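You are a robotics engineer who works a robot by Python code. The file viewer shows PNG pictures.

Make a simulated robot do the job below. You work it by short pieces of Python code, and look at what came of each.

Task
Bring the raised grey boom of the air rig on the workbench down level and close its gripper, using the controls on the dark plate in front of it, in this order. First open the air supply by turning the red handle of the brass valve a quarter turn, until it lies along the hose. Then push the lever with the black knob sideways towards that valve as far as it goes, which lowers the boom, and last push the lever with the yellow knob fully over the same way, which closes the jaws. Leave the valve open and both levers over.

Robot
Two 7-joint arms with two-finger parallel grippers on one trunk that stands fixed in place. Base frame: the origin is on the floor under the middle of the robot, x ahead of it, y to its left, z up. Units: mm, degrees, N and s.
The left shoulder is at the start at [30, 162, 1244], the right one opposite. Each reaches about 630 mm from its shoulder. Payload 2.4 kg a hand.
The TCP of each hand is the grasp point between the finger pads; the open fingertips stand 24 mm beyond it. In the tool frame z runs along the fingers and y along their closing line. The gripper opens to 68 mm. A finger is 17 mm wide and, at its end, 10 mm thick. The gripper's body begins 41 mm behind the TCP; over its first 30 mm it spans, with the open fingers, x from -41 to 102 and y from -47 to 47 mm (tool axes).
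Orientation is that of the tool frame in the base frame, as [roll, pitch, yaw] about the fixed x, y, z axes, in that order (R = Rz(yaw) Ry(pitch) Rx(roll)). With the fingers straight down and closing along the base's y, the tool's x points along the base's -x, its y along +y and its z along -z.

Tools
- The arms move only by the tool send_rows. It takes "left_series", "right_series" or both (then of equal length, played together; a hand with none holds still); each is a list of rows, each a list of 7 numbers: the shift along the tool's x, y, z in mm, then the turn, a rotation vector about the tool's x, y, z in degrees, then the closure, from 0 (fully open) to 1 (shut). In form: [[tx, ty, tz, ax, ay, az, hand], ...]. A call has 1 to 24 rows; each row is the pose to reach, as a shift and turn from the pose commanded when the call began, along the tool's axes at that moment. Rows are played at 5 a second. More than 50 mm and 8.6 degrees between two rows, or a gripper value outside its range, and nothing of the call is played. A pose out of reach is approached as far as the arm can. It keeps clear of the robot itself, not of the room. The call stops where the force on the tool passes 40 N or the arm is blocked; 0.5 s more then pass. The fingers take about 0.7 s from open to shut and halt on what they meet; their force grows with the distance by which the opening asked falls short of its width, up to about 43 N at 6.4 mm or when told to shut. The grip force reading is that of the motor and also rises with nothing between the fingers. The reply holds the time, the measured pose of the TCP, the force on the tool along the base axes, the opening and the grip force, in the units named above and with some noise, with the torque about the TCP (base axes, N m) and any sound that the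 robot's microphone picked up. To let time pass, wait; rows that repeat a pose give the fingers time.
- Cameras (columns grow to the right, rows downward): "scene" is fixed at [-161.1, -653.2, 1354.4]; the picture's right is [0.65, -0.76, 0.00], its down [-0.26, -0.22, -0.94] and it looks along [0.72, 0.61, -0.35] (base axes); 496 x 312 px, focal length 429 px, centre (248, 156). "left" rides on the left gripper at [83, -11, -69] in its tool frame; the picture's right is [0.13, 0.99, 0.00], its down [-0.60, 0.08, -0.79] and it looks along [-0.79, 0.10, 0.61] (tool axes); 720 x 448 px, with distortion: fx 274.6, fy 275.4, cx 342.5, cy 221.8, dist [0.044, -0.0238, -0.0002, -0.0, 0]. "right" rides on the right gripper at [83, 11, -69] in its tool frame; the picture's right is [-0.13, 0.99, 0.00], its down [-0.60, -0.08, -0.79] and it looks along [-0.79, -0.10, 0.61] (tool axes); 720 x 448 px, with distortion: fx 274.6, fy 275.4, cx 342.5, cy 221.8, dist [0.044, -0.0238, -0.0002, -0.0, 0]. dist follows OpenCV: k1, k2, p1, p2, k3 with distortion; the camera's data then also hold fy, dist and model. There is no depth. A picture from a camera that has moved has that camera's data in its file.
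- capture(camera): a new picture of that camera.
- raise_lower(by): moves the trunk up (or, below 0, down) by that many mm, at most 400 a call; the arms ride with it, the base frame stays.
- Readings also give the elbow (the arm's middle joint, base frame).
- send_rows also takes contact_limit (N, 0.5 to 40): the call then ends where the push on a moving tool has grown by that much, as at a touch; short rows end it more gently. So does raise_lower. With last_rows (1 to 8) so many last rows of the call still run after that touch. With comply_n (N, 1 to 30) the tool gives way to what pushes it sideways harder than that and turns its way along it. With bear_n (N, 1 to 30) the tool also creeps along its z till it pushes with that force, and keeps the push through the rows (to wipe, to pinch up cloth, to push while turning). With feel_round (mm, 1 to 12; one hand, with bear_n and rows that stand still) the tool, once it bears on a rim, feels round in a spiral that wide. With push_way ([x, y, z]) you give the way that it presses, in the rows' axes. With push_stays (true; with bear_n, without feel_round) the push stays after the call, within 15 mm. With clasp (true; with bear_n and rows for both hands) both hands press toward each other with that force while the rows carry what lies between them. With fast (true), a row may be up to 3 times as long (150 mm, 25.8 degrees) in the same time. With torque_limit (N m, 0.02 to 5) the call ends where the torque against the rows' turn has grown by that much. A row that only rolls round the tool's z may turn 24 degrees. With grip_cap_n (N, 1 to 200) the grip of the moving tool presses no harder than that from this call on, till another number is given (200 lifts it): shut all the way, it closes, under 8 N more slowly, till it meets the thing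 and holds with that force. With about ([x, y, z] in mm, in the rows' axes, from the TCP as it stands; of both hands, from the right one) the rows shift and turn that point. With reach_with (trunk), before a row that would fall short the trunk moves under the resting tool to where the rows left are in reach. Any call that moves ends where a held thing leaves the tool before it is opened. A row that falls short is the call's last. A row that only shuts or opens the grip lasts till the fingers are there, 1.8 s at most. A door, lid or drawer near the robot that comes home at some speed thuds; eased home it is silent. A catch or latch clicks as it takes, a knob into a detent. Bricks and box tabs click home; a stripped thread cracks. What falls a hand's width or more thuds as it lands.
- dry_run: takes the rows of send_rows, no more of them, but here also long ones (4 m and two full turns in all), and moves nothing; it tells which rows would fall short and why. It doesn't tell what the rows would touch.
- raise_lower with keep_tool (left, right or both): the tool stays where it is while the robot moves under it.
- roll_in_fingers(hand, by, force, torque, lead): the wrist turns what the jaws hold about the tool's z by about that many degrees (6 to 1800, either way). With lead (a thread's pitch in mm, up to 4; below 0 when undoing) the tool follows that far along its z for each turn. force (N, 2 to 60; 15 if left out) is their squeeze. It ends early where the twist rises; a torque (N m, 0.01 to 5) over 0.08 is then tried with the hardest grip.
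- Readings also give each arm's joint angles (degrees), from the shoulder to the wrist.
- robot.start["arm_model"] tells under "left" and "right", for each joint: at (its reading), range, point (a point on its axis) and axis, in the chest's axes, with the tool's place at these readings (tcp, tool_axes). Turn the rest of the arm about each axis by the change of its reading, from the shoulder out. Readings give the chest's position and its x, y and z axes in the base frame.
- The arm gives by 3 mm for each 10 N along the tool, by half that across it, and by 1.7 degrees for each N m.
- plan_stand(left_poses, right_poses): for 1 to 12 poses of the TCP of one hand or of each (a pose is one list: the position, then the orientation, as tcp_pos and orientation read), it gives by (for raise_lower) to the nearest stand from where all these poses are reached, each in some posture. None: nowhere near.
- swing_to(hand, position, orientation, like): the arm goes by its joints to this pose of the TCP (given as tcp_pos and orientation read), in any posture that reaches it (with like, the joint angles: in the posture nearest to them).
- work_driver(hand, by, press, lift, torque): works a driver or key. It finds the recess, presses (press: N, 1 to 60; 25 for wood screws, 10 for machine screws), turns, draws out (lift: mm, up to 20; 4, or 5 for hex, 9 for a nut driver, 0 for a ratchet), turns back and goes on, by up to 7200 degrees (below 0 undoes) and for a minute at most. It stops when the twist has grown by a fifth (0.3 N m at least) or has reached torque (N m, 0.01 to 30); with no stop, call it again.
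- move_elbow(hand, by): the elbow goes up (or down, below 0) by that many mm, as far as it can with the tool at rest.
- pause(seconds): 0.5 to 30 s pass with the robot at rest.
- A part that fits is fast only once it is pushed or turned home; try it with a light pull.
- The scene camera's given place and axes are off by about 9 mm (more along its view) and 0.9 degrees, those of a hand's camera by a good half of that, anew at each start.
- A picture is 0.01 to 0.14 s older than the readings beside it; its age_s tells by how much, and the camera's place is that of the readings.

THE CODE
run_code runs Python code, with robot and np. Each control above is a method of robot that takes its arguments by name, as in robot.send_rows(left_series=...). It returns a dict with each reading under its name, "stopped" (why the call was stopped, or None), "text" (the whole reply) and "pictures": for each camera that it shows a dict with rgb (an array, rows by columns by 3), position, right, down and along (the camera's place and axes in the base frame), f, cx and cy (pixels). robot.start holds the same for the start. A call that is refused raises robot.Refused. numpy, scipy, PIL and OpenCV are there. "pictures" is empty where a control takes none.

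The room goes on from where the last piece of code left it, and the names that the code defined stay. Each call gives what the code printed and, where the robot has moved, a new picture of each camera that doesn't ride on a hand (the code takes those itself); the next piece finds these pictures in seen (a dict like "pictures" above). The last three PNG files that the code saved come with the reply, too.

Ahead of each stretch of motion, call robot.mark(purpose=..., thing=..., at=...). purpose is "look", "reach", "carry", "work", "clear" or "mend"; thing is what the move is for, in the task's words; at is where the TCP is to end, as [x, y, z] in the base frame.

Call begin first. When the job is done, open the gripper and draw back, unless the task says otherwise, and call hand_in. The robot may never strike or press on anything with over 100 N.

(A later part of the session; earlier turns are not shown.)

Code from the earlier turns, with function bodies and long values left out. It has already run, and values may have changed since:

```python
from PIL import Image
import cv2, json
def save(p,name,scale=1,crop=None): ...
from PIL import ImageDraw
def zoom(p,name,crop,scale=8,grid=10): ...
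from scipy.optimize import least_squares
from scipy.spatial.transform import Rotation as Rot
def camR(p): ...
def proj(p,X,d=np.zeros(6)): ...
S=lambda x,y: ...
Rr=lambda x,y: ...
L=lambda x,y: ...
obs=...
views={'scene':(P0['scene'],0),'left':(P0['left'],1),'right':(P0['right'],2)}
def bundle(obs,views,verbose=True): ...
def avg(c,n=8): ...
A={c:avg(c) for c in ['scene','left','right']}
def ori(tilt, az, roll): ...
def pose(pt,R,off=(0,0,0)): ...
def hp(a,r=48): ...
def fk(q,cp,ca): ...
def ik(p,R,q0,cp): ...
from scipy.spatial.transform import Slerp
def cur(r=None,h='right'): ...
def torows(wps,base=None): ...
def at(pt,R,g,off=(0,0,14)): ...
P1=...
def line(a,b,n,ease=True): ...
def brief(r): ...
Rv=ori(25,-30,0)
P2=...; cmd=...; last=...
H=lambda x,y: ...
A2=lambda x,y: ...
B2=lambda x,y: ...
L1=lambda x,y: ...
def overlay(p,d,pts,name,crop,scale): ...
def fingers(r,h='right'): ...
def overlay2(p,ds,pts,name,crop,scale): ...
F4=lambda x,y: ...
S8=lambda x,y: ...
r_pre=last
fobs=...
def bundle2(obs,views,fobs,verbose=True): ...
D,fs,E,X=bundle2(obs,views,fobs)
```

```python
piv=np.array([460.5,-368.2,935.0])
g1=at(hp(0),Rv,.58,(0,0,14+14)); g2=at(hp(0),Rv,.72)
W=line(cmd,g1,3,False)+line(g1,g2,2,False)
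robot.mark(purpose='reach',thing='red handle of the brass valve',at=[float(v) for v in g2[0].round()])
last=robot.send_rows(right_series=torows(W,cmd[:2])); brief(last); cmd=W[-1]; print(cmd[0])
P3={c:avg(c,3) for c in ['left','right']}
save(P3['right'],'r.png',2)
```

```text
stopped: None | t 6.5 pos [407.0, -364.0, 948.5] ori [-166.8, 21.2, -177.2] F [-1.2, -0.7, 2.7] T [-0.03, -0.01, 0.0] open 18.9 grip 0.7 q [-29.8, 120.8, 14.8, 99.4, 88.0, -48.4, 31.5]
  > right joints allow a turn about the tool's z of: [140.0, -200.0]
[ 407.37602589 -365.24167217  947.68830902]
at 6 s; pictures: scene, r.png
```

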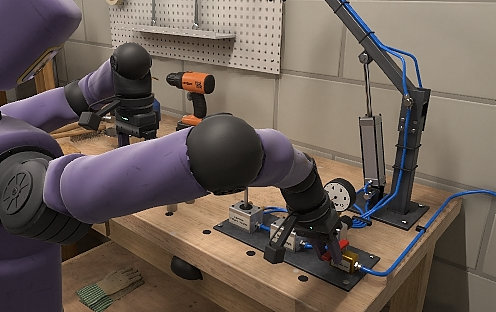

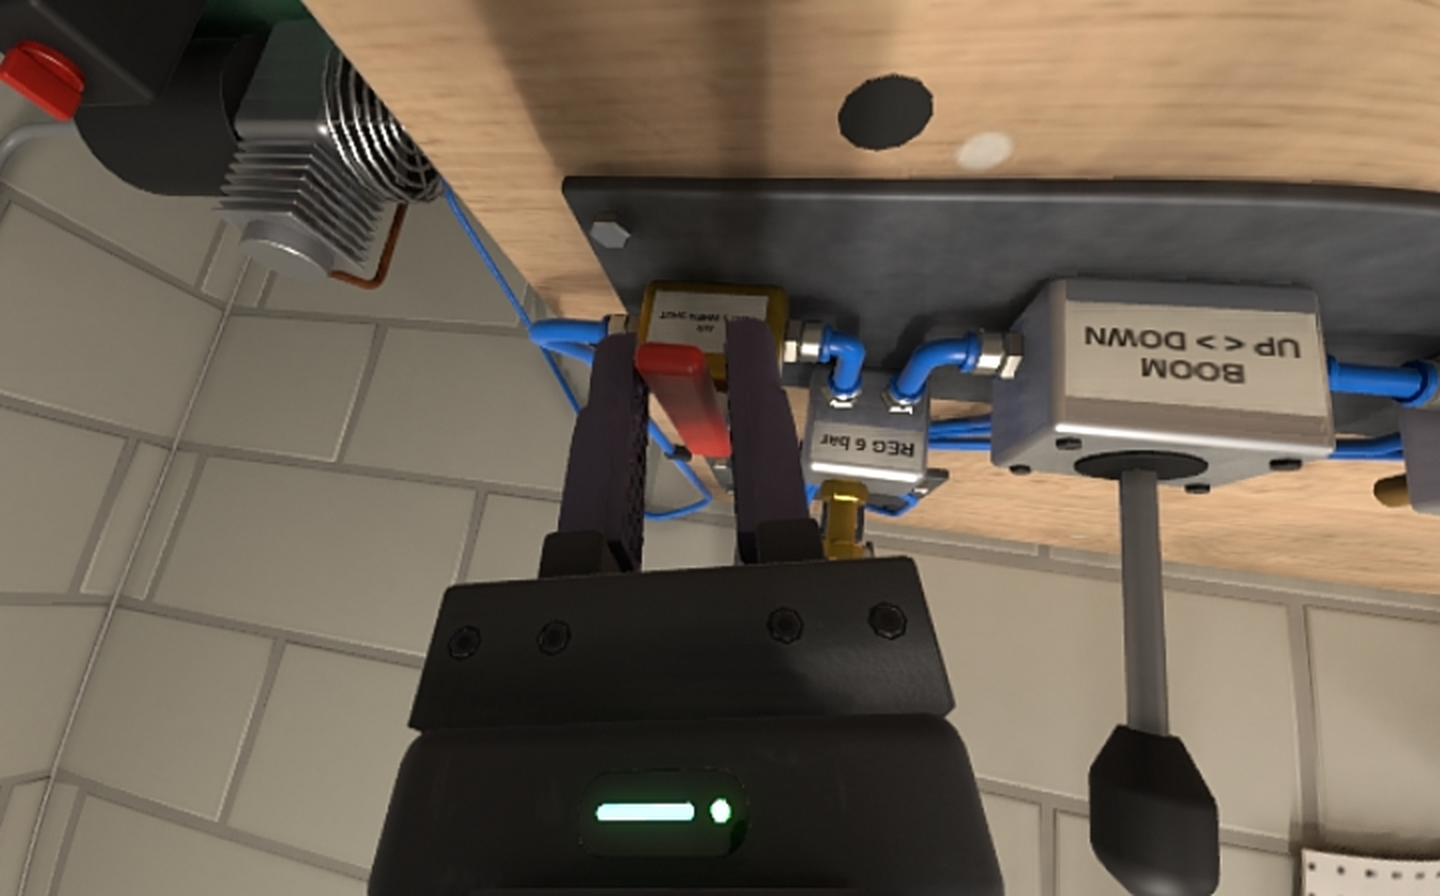

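```python
piv=np.array([460.5,-368.7,935.0])
W=[at(hp(a),ori(25,-30,min(a,92)),.72) for a in np.linspace(6,96,16)]
robot.mark(purpose='work',thing='red handle of the brass valve',at=[float(v) for v in W[-1][0].round()])
last=robot.send_rows(right_series=torows(W,cmd[:2]),contact_limit=16); brief(last)
p,R=cur(); c=p+R.apply([0,0,14]); print(c,'angle',np.degrees(np.arctan2(-(c-piv)[1],-(c-piv)[0])))
cmd=W[-1] if not last['stopped'] else (p,R,.72)
P4={c:avg(c,3) for c in ['left','right']}
save(P4['right'],'r.png',2); save(P4['left'],'l.png',2)
```

```text
stopped: None | t 10.2 pos [456.1, -411.9, 945.9] ori [-158.6, -12.7, -90.2] F [-9.6, 1.9, -2.5] T [0.04, 0.15, -0.08] open 20.0 grip 3.9 q [-50.7, 125.3, 30.3, 69.4, 104.6, -48.2, -85.0]
  > right joints allow a turn about the tool's z of: [280.0, -80.0]
[ 461.19824088 -414.78346097  933.18412045] angle 90.86805968690668
at 10 s; pictures: scene, r.png, l.png
```

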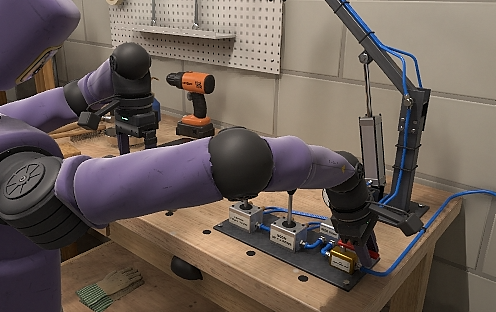

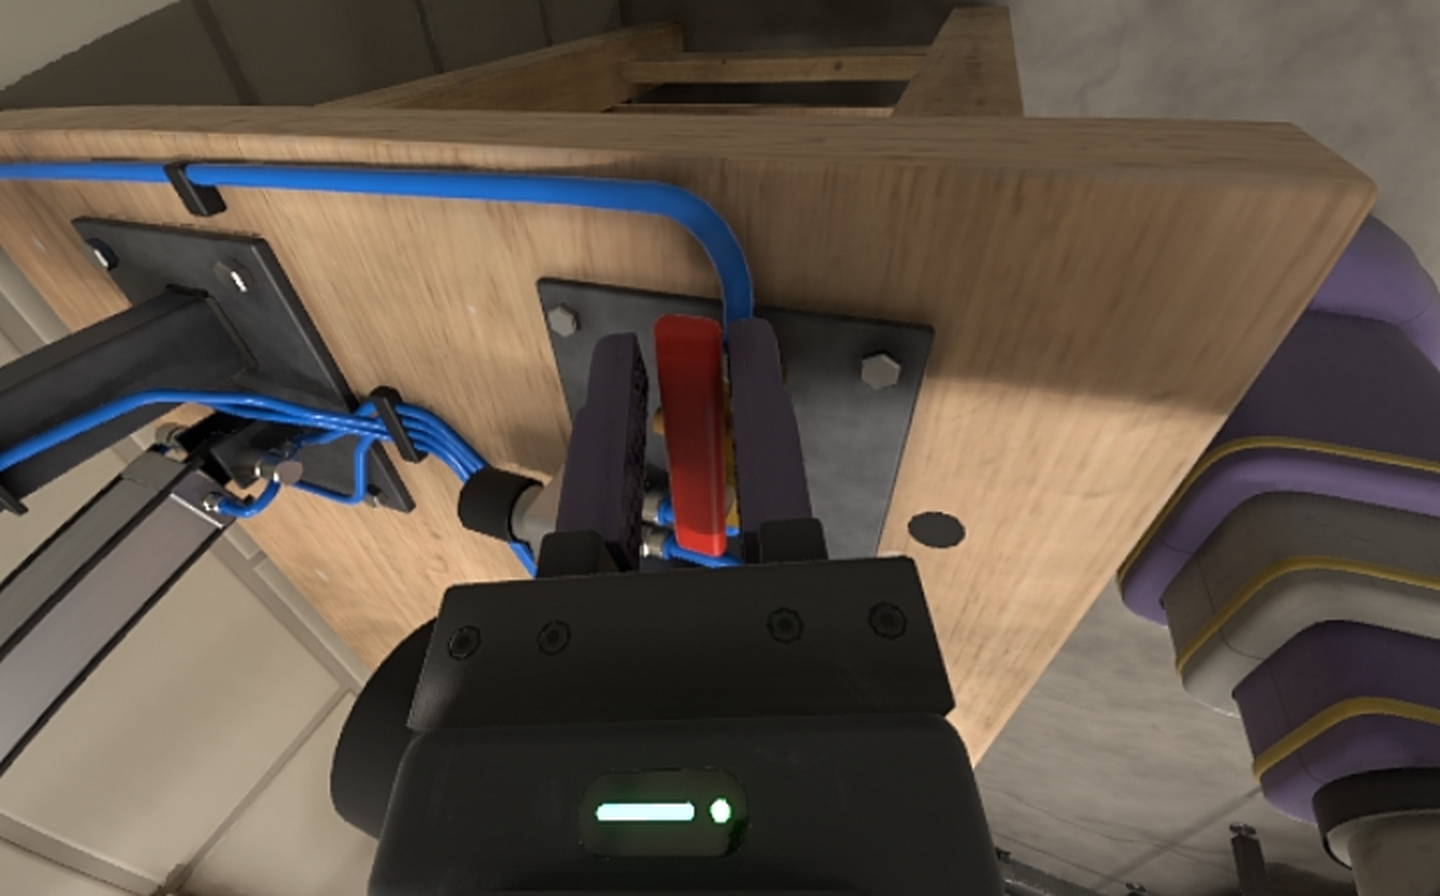

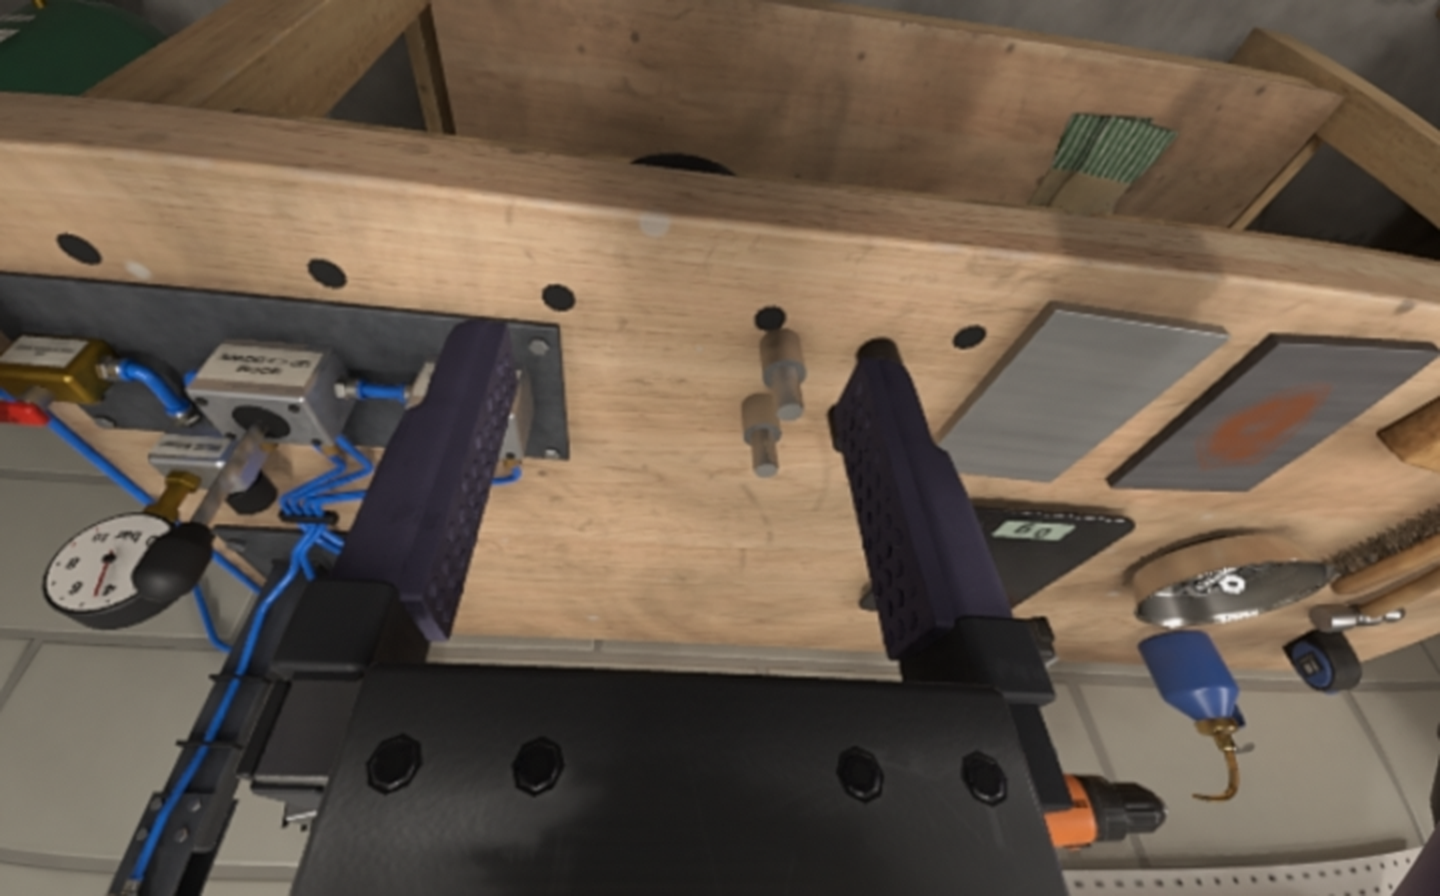

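```python
def ortho(p,d,z,xr,yr,s=6,name=None):
    xs=np.arange(xr[1],xr[0],-1/s); ys=np.arange(yr[1],yr[0],-1/s)
    XX,YY=np.meshgrid(xs,ys,indexing='ij')
    uv=proj(p,np.c_[XX.ravel(),YY.ravel(),np.full(XX.size,z)],d).reshape(*XX.shape,2).astype(np.float32)
    im=cv2.remap(p['rgb'],uv[...,0],uv[...,1],cv2.INTER_CUBIC)
    if name: Image.fromarray(im).save(name)
    return im,XX,YY
def back(p,d,uv,z):
    return least_squares(lambda v:proj(p,np.r_[v,z],d)[0]-uv,[460,-380]).x
def handle_angle(p,d,name=None):
    im,XX,YY=ortho(p,d,937,(400,520),(-460,-330),6,name)
    f=im.astype(float); m=(f[...,0]>2.6*f[...,1])&(f[...,0]>2.6*f[...,2])&(f[...,0]>45)
    cols=[(YY[0,j],XX[m[:,j],j].min(),XX[m[:,j],j].max()) for j in range(m.shape[1]) if m[:,j].sum()>30]
    c=np.array(cols); print('y range',c[0,0],c[-1,0]); c=c[40:-40]
    for k in (1,2):
        a=np.polyfit(c[:,0],c[:,k],1); print('edge x at pivot',np.polyval(a,-368.5).round(1),'angle',round(90-np.degrees(np.arctan(a[0])),1))
handle_angle(P4['right'],D[2],'o.png')
a=back(P4['right'],D[2],H(934,329),884); b=back(P4['right'],D[2],H(538,281),884); print(a,b,np.degrees(np.arctan2(*(b-a)[::-1])), back(P4['right'],D[2],H(936,530),880))
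zoom(avg('left',3),'l.png',(0,150,150,320),6,0)
```

```text
y range -355.3333333333362 -432.33333333334497
edge x at pivot 454.4 angle 90.8
edge x at pivot 468.8 angle 90.6
[ 411.97886784 -409.07866512] [ 541.24485474 -407.77899746] 0.5760445140202524 [ 393.99809586 -328.51929965]
at 10 s; pictures: o.png, l.png
```

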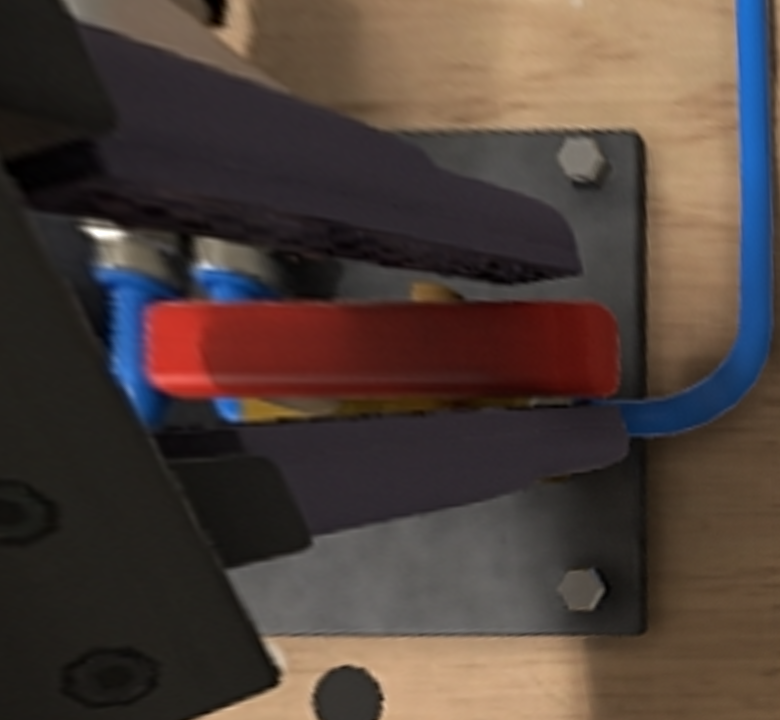

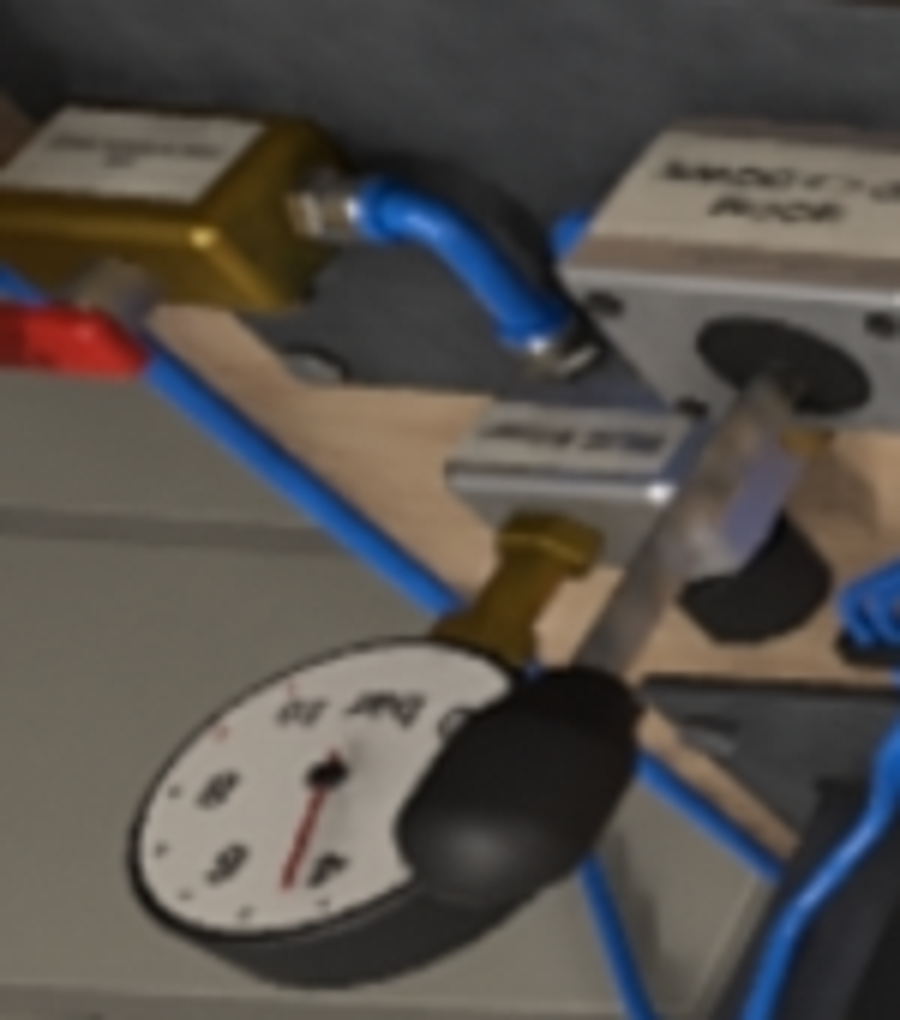

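```python
from scipy.interpolate import CubicSpline
def curve(wps,n):
    P=np.array([w[0] for w in wps]); s=np.r_[0,np.cumsum(np.linalg.norm(np.diff(P,axis=0),axis=1))]; s/=s[-1]
    cs=CubicSpline(s,P,bc_type='natural'); sl=Slerp(s,Rot.concatenate([w[1] for w in wps])); out=[]
    for i in range(1,n+1):
        u=i/n; u=min(1,.5*u+.5*(3*u*u-2*u**3))
        out.append((cs(u),sl(u),float(np.interp(u,s,[w[2] for w in wps]))))
    return out
def boxd(q,lo,hi): return np.linalg.norm(np.maximum(np.maximum(np.array(lo)-q,q-np.array(hi)),0))
def clearance(W,things):
    out={}
    for n,(c,r) in things.items():
        ds=[]
        for a,b in zip(W[:-1],W[1:]):
            for p,R,g in line(a,b,4,False):
                q=R.inv().apply(np.array(c)-p); o=34*(1-g)+14
                ds.append(min(boxd(q,[-9,-o,-41],[9,o,24]),boxd(q,[-45,-50,-160],[110,50,-41]))-r)
        out[n]=round(float(min(ds)),1)
    return out
things={'gauge':([515,-320,995],33),'black':([460.5,-250.4,1020],13),'yellow':([460,-140.3,1020],13)}
Rl=ori(25,15,90); offl=(8.5,0,8)
up=at(hp(90),ori(25,-30,90),.58,(0,0,14+36))
W1=[at(hp(91),ori(25,-30,90),.58),at(hp(90),ori(25,-30,90),.58,(0,0,17)),at(hp(90),ori(25,-30,90),.58,(0,0,30)),up]
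kb=np.array([460.8,-250.4,1019]); ky=np.array([460.3,-140.3,1019.5])
endb=at(kb+[0,11+9,0],Rl,.88,offl)
W2=curve([up,at([420,-365,1015],ori(25,-18,90),.7,offl),at([412,-275,1040],ori(25,2,90),.85,offl),at([434,-226,1033],ori(25,12,90),.88,offl),endb],11)
print(clearance([cmd]+W1+W2,things))
def arc(k,a,pz=925):
    r=k[2]-pz; a=np.radians(a); return np.array([k[0],k[1]-r*np.sin(a)+11,pz+r*np.cos(a)])
t=robot.dry_run(right_series=torows(W1+W2+[at(arc(kb,35),Rl,.88,offl),at([440,-140,1060],Rl,.88,offl),at(ky+[0,24,0],Rl,.88,offl),at(arc(ky,35),Rl,.88,offl)],cmd[:2]))['text']; print(t)
if 'every row' in t and min(clearance([cmd]+W1+W2,things).values())>4:
    robot.mark(purpose='clear',thing='red handle of the brass valve',at=[float(v) for v in up[0].round()])
    last=robot.send_rows(right_series=torows(W1,cmd[:2])); brief(last); cmd=W1[-1]; print(cmd[0])
    if not last['stopped']:
        base=cmd[:2] if np.linalg.norm(cur()[0]-cmd[0])<2 else cur()
        robot.mark(purpose='reach',thing='lever with the black knob',at=[float(v) for v in endb[0].round()])
        last=robot.send_rows(right_series=torows(W2,base)); brief(last); cmd=W2[-1]; print(cmd[0])
    P5={c:avg(c,3) for c in ['left','right']}
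    save(P5['right'],'r.png',2); save(P5['left'],'l.png',2)
```

```text
{'gauge': 11.4, 'black': 6.3, 'yellow': 54.1}
every row is in reach
stopped: None | t 11.4 pos [440.1, -403.8, 980.9] ori [-158.1, -12.1, -92.0] F [0.1, -0.5, 0.3] T [0.02, 0.01, 0.0] open 29.0 grip 0.0 q [-38.4, 121.6, 26.9, 78.8, 100.0, -54.1, -78.9]
  > right joints allow a turn about the tool's z of: [270.0, -90.0]
[ 442.20009246 -406.13454346  980.31538935]
stopped: None | t 14.0 pos [458.2, -224.3, 1026.7] ori [-155.7, 6.2, -88.9] F [-0.2, 0.3, 0.4] T [0.0, 0.04, -0.01] open 9.8 grip 0.1 q [-37.5, 133.6, 39.1, 92.4, 112.7, -52.7, -58.0]
  > right joints allow a turn about the tool's z of: [240.0, -110.0]
[ 457.3351609  -222.82840084 1027.18020636]
at 14 s; pictures: scene, r.png, l.png
```

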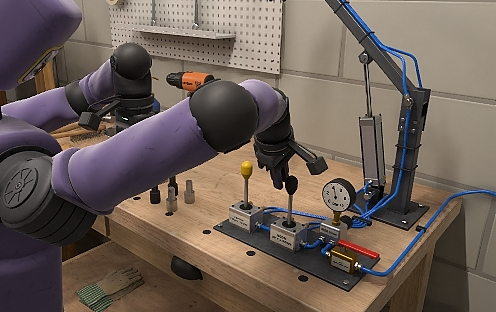

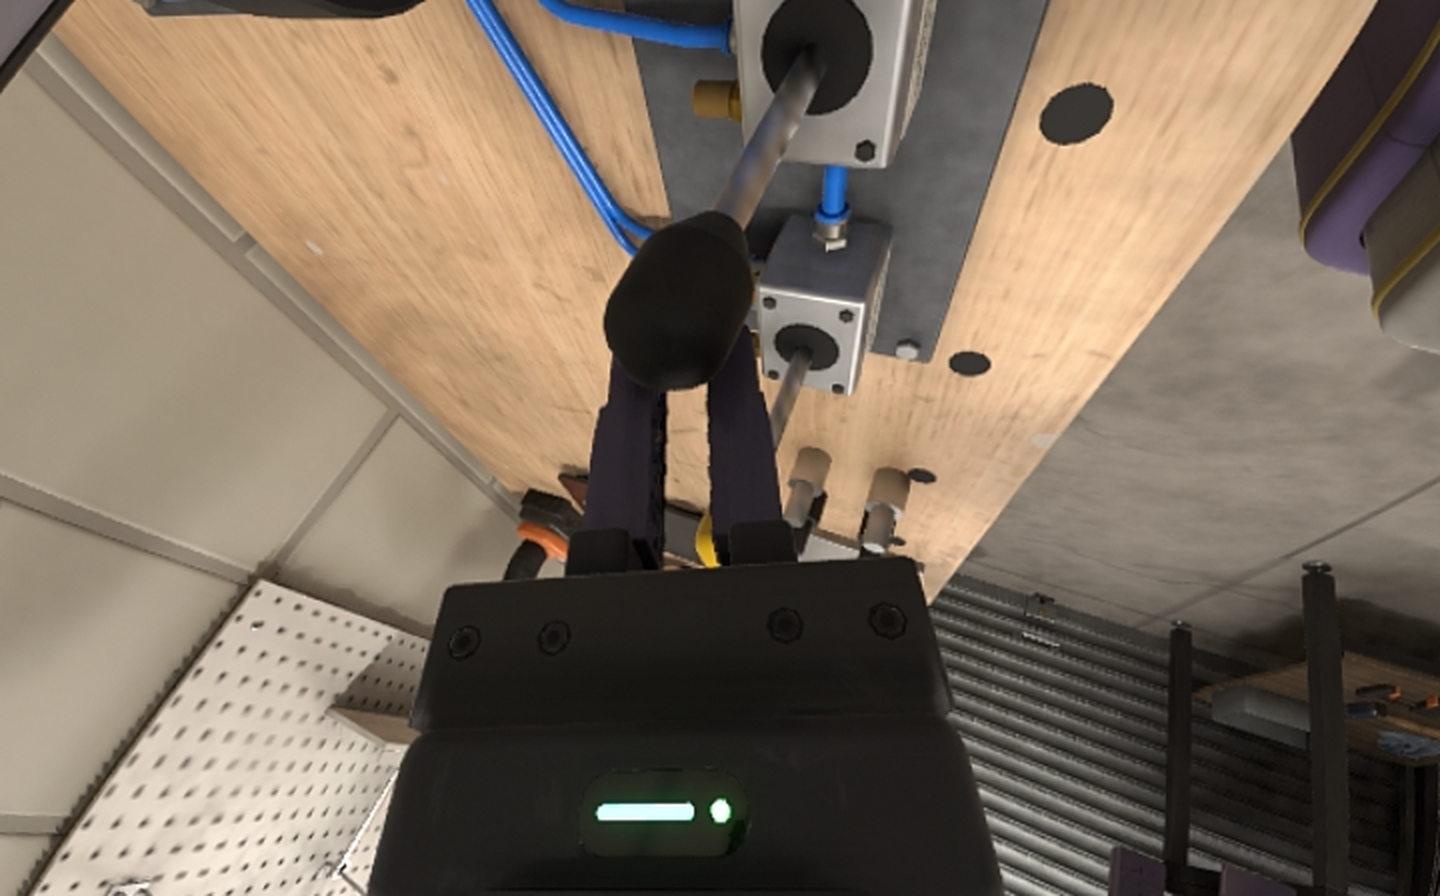

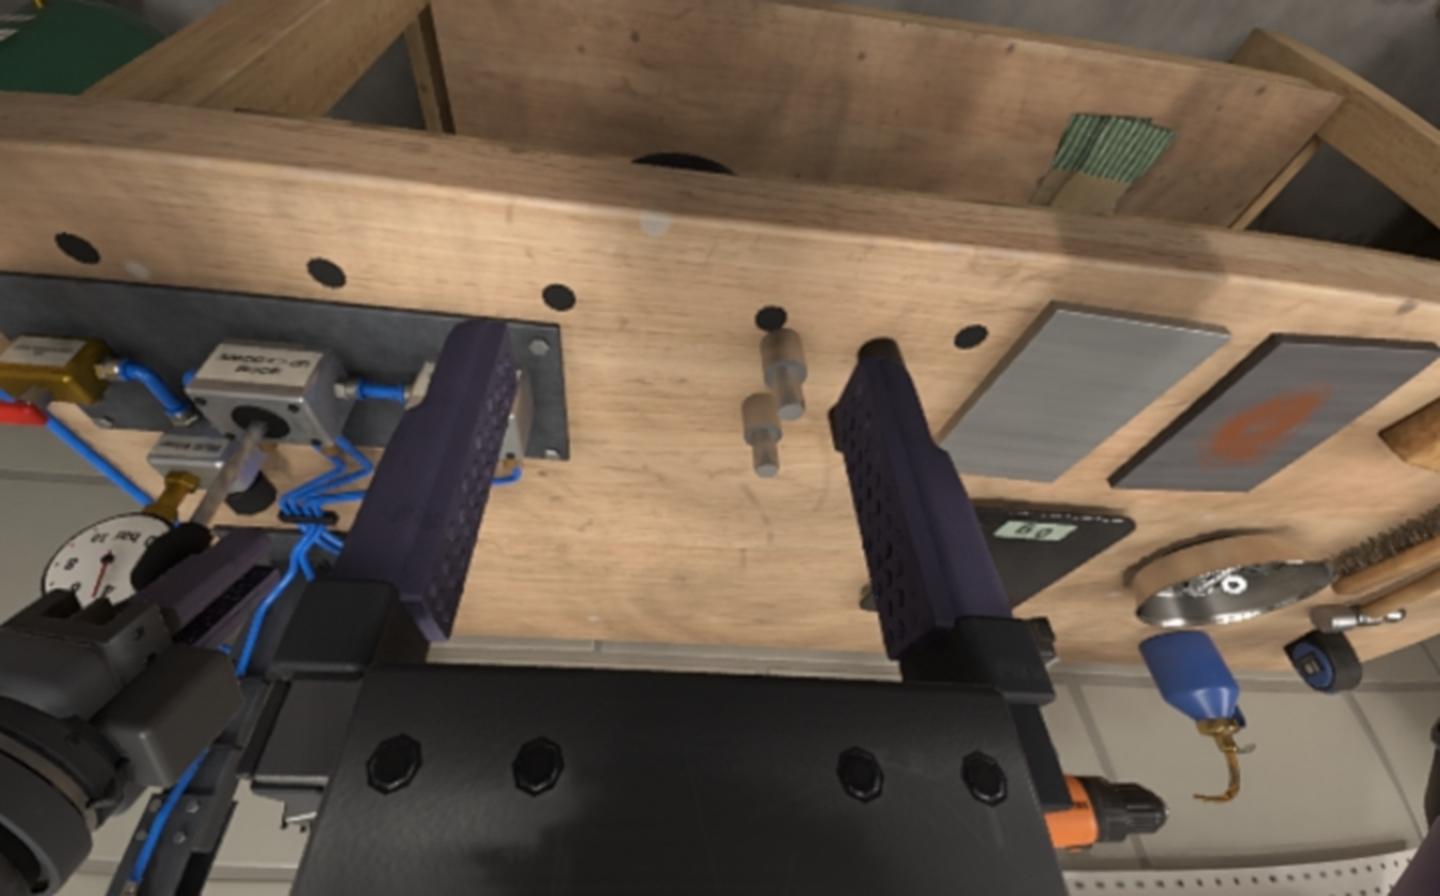

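```python
W=[at(kb+[0,15,0],Rl,.88,offl)]+[at(arc(kb,a),Rl,.88,offl) for a in list(np.arange(0,15.1,3))+list(np.arange(17,36,2))]
robot.mark(purpose='work',thing='lever with the black knob',at=[float(v) for v in at(arc(kb,25),Rl,.88,offl)[0].round()])
last=robot.send_rows(right_series=torows(W),contact_limit=12); brief(last)
p,R=cur(); c=p+R.apply(offl); print(c)
P6={c:avg(c,3) for c in ['left','right']}
save(P6['right'],'r.png',2); save(P6['left'],'l.png',2)
save(avg('scene',3),'s.png',3)
```

```text
stopped: stopped in row 14 (right hand): the force on the tool changed by as much as was asked; the commanded pose now lies on the row's line, as far along as the tool got | t 17.2 pos [458.3, -266.0, 1020.3] ori [-155.4, 6.7, -88.2] F [0.2, 7.4, 1.9] T [0.11, -0.01, 0.02] open 9.8 grip 0.0 q [-38.9, 127.3, 38.9, 88.0, 113.7, -54.2, -68.2]
  > right joints allow a turn about the tool's z of: [260.0, -100.0]
  > heard: click
  > stopped in row 14 (right hand): the force on the tool changed by as much as was asked; the commanded pose now lies on the row's line, as far along as the tool got
[ 461.8671144  -273.48494814 1012.0840858 ]
at 19 s; pictures: scene, r.png, l.png, s.png
```

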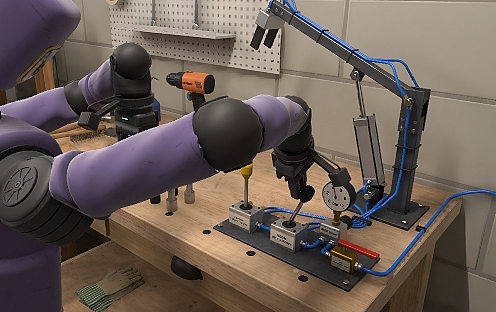

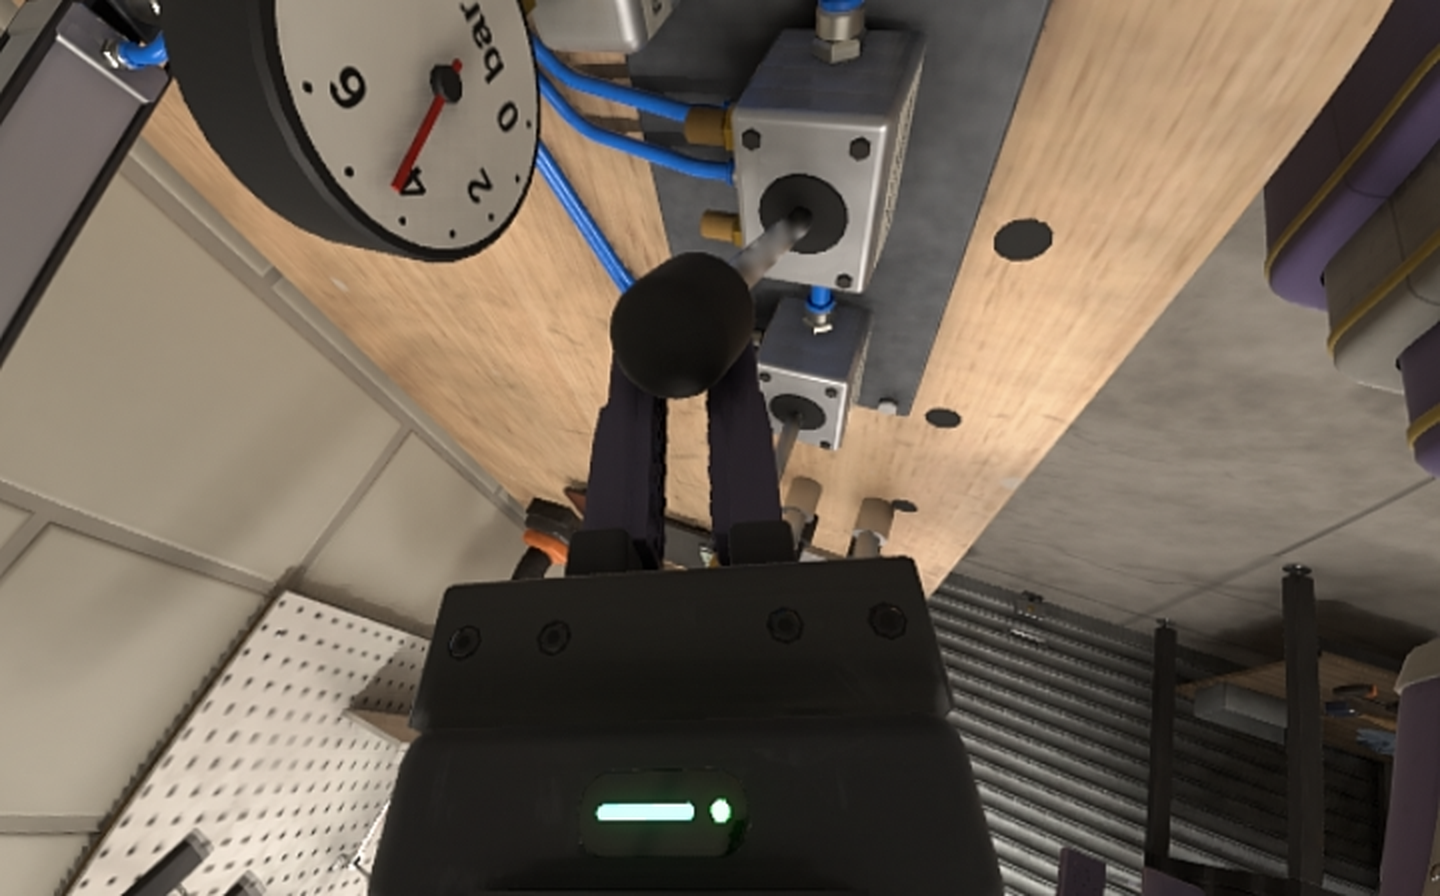

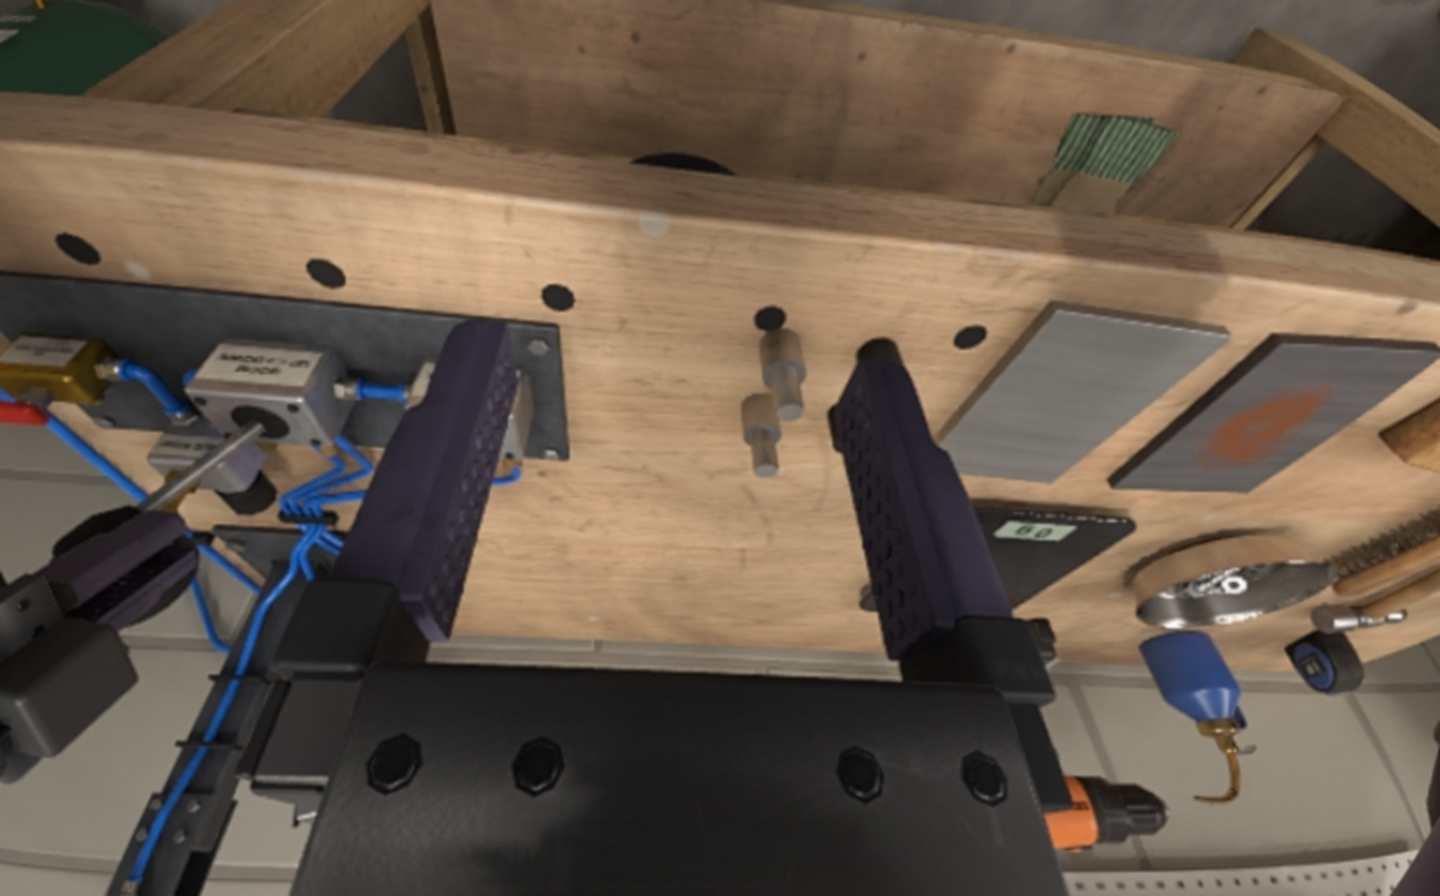

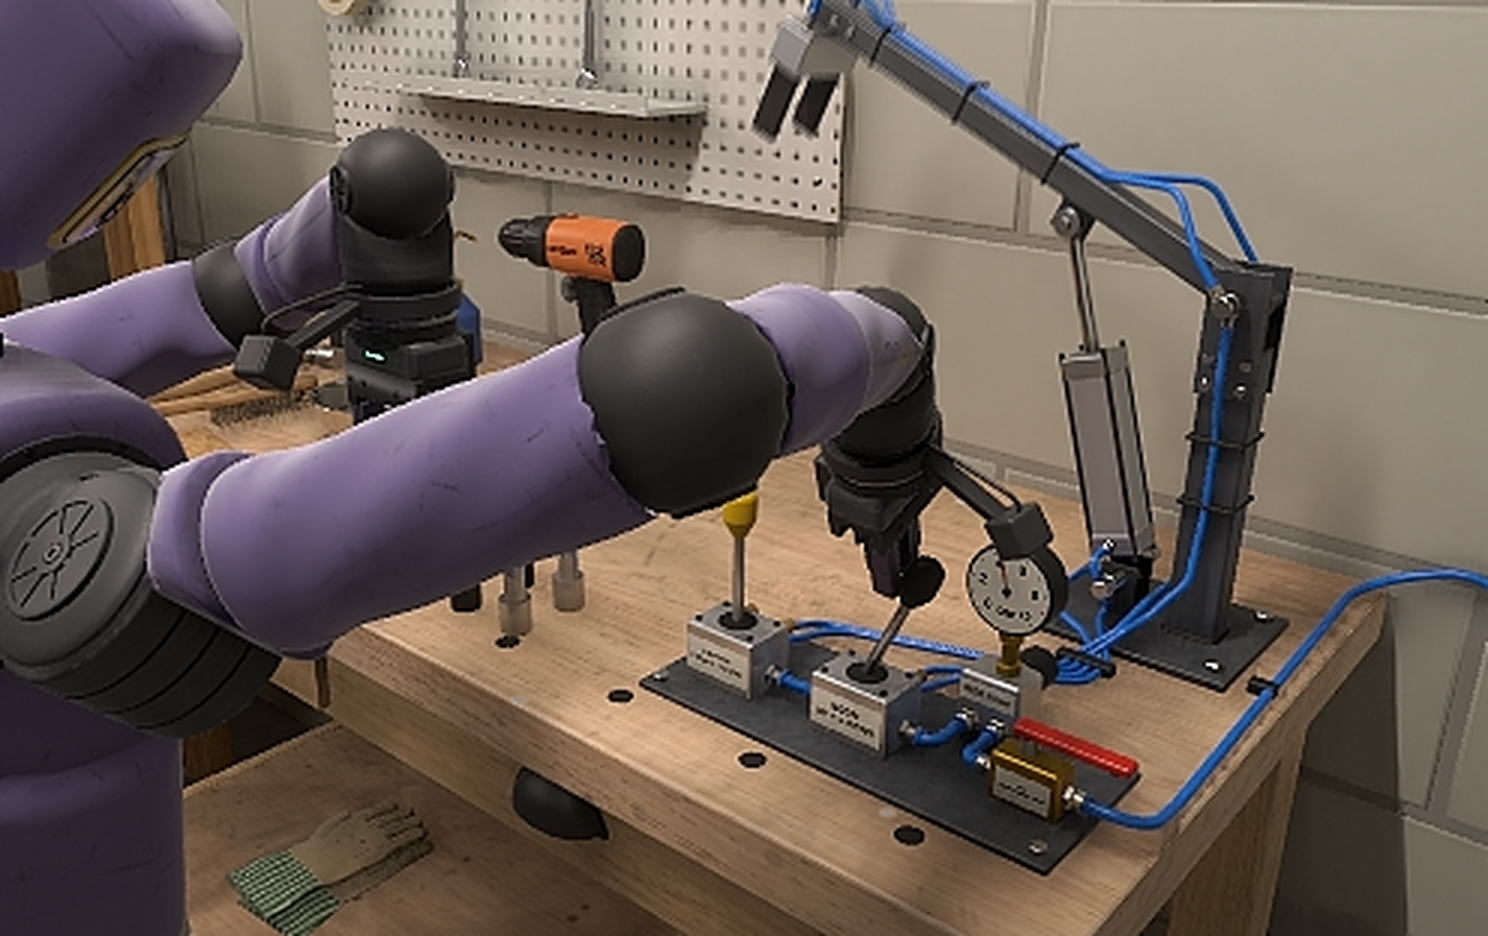

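```python
now=(*cur(),.88)
endy=at(ky+[0,11+9,0],Rl,.88,offl)
W=curve([now,at([456,-240,1021],Rl,.88,offl),at([428,-158,1046],Rl,.88,offl),at([438,-117,1036],Rl,.88,offl),endy],9)
things['black']=([460.5,-288,1011],12)
cl=clearance(W,things); print(cl)
t=robot.dry_run(right_series=torows(W))['text']; print(t)
if 'every row' in t and min(cl.values())>4:
    robot.mark(purpose='reach',thing='lever with the yellow knob',at=[float(v) for v in endy[0].round()])
    last=robot.send_rows(right_series=torows(W,(now[0]+[0,-2,0],Rl))); brief(last); cmd=W[-1]; print(cmd[0])
    P7={c:avg(c,2) for c in ['left','right']}
    save(P7['right'],'r.png',2); save(P7['left'],'l.png',2)
    save(avg('scene',2),'s.png',3)
```

```text
{'gauge': 42.2, 'black': 21.1, 'yellow': 5.5}
every row is in reach
stopped: None | t 23.5 pos [456.2, -112.9, 1025.9] ori [-155.7, 6.3, -88.5] F [-0.4, 0.3, 0.4] T [0.0, -0.01, 0.04] open 9.8 grip 0.0 q [-47.6, 145.3, 56.2, 96.4, 101.7, -57.1, -33.9]
  > right joints allow a turn about the tool's z of: [200.0, -130.0]
[ 456.8351609  -112.72840084 1027.68020636]
at 24 s; pictures: scene, r.png, l.png, s.png
```

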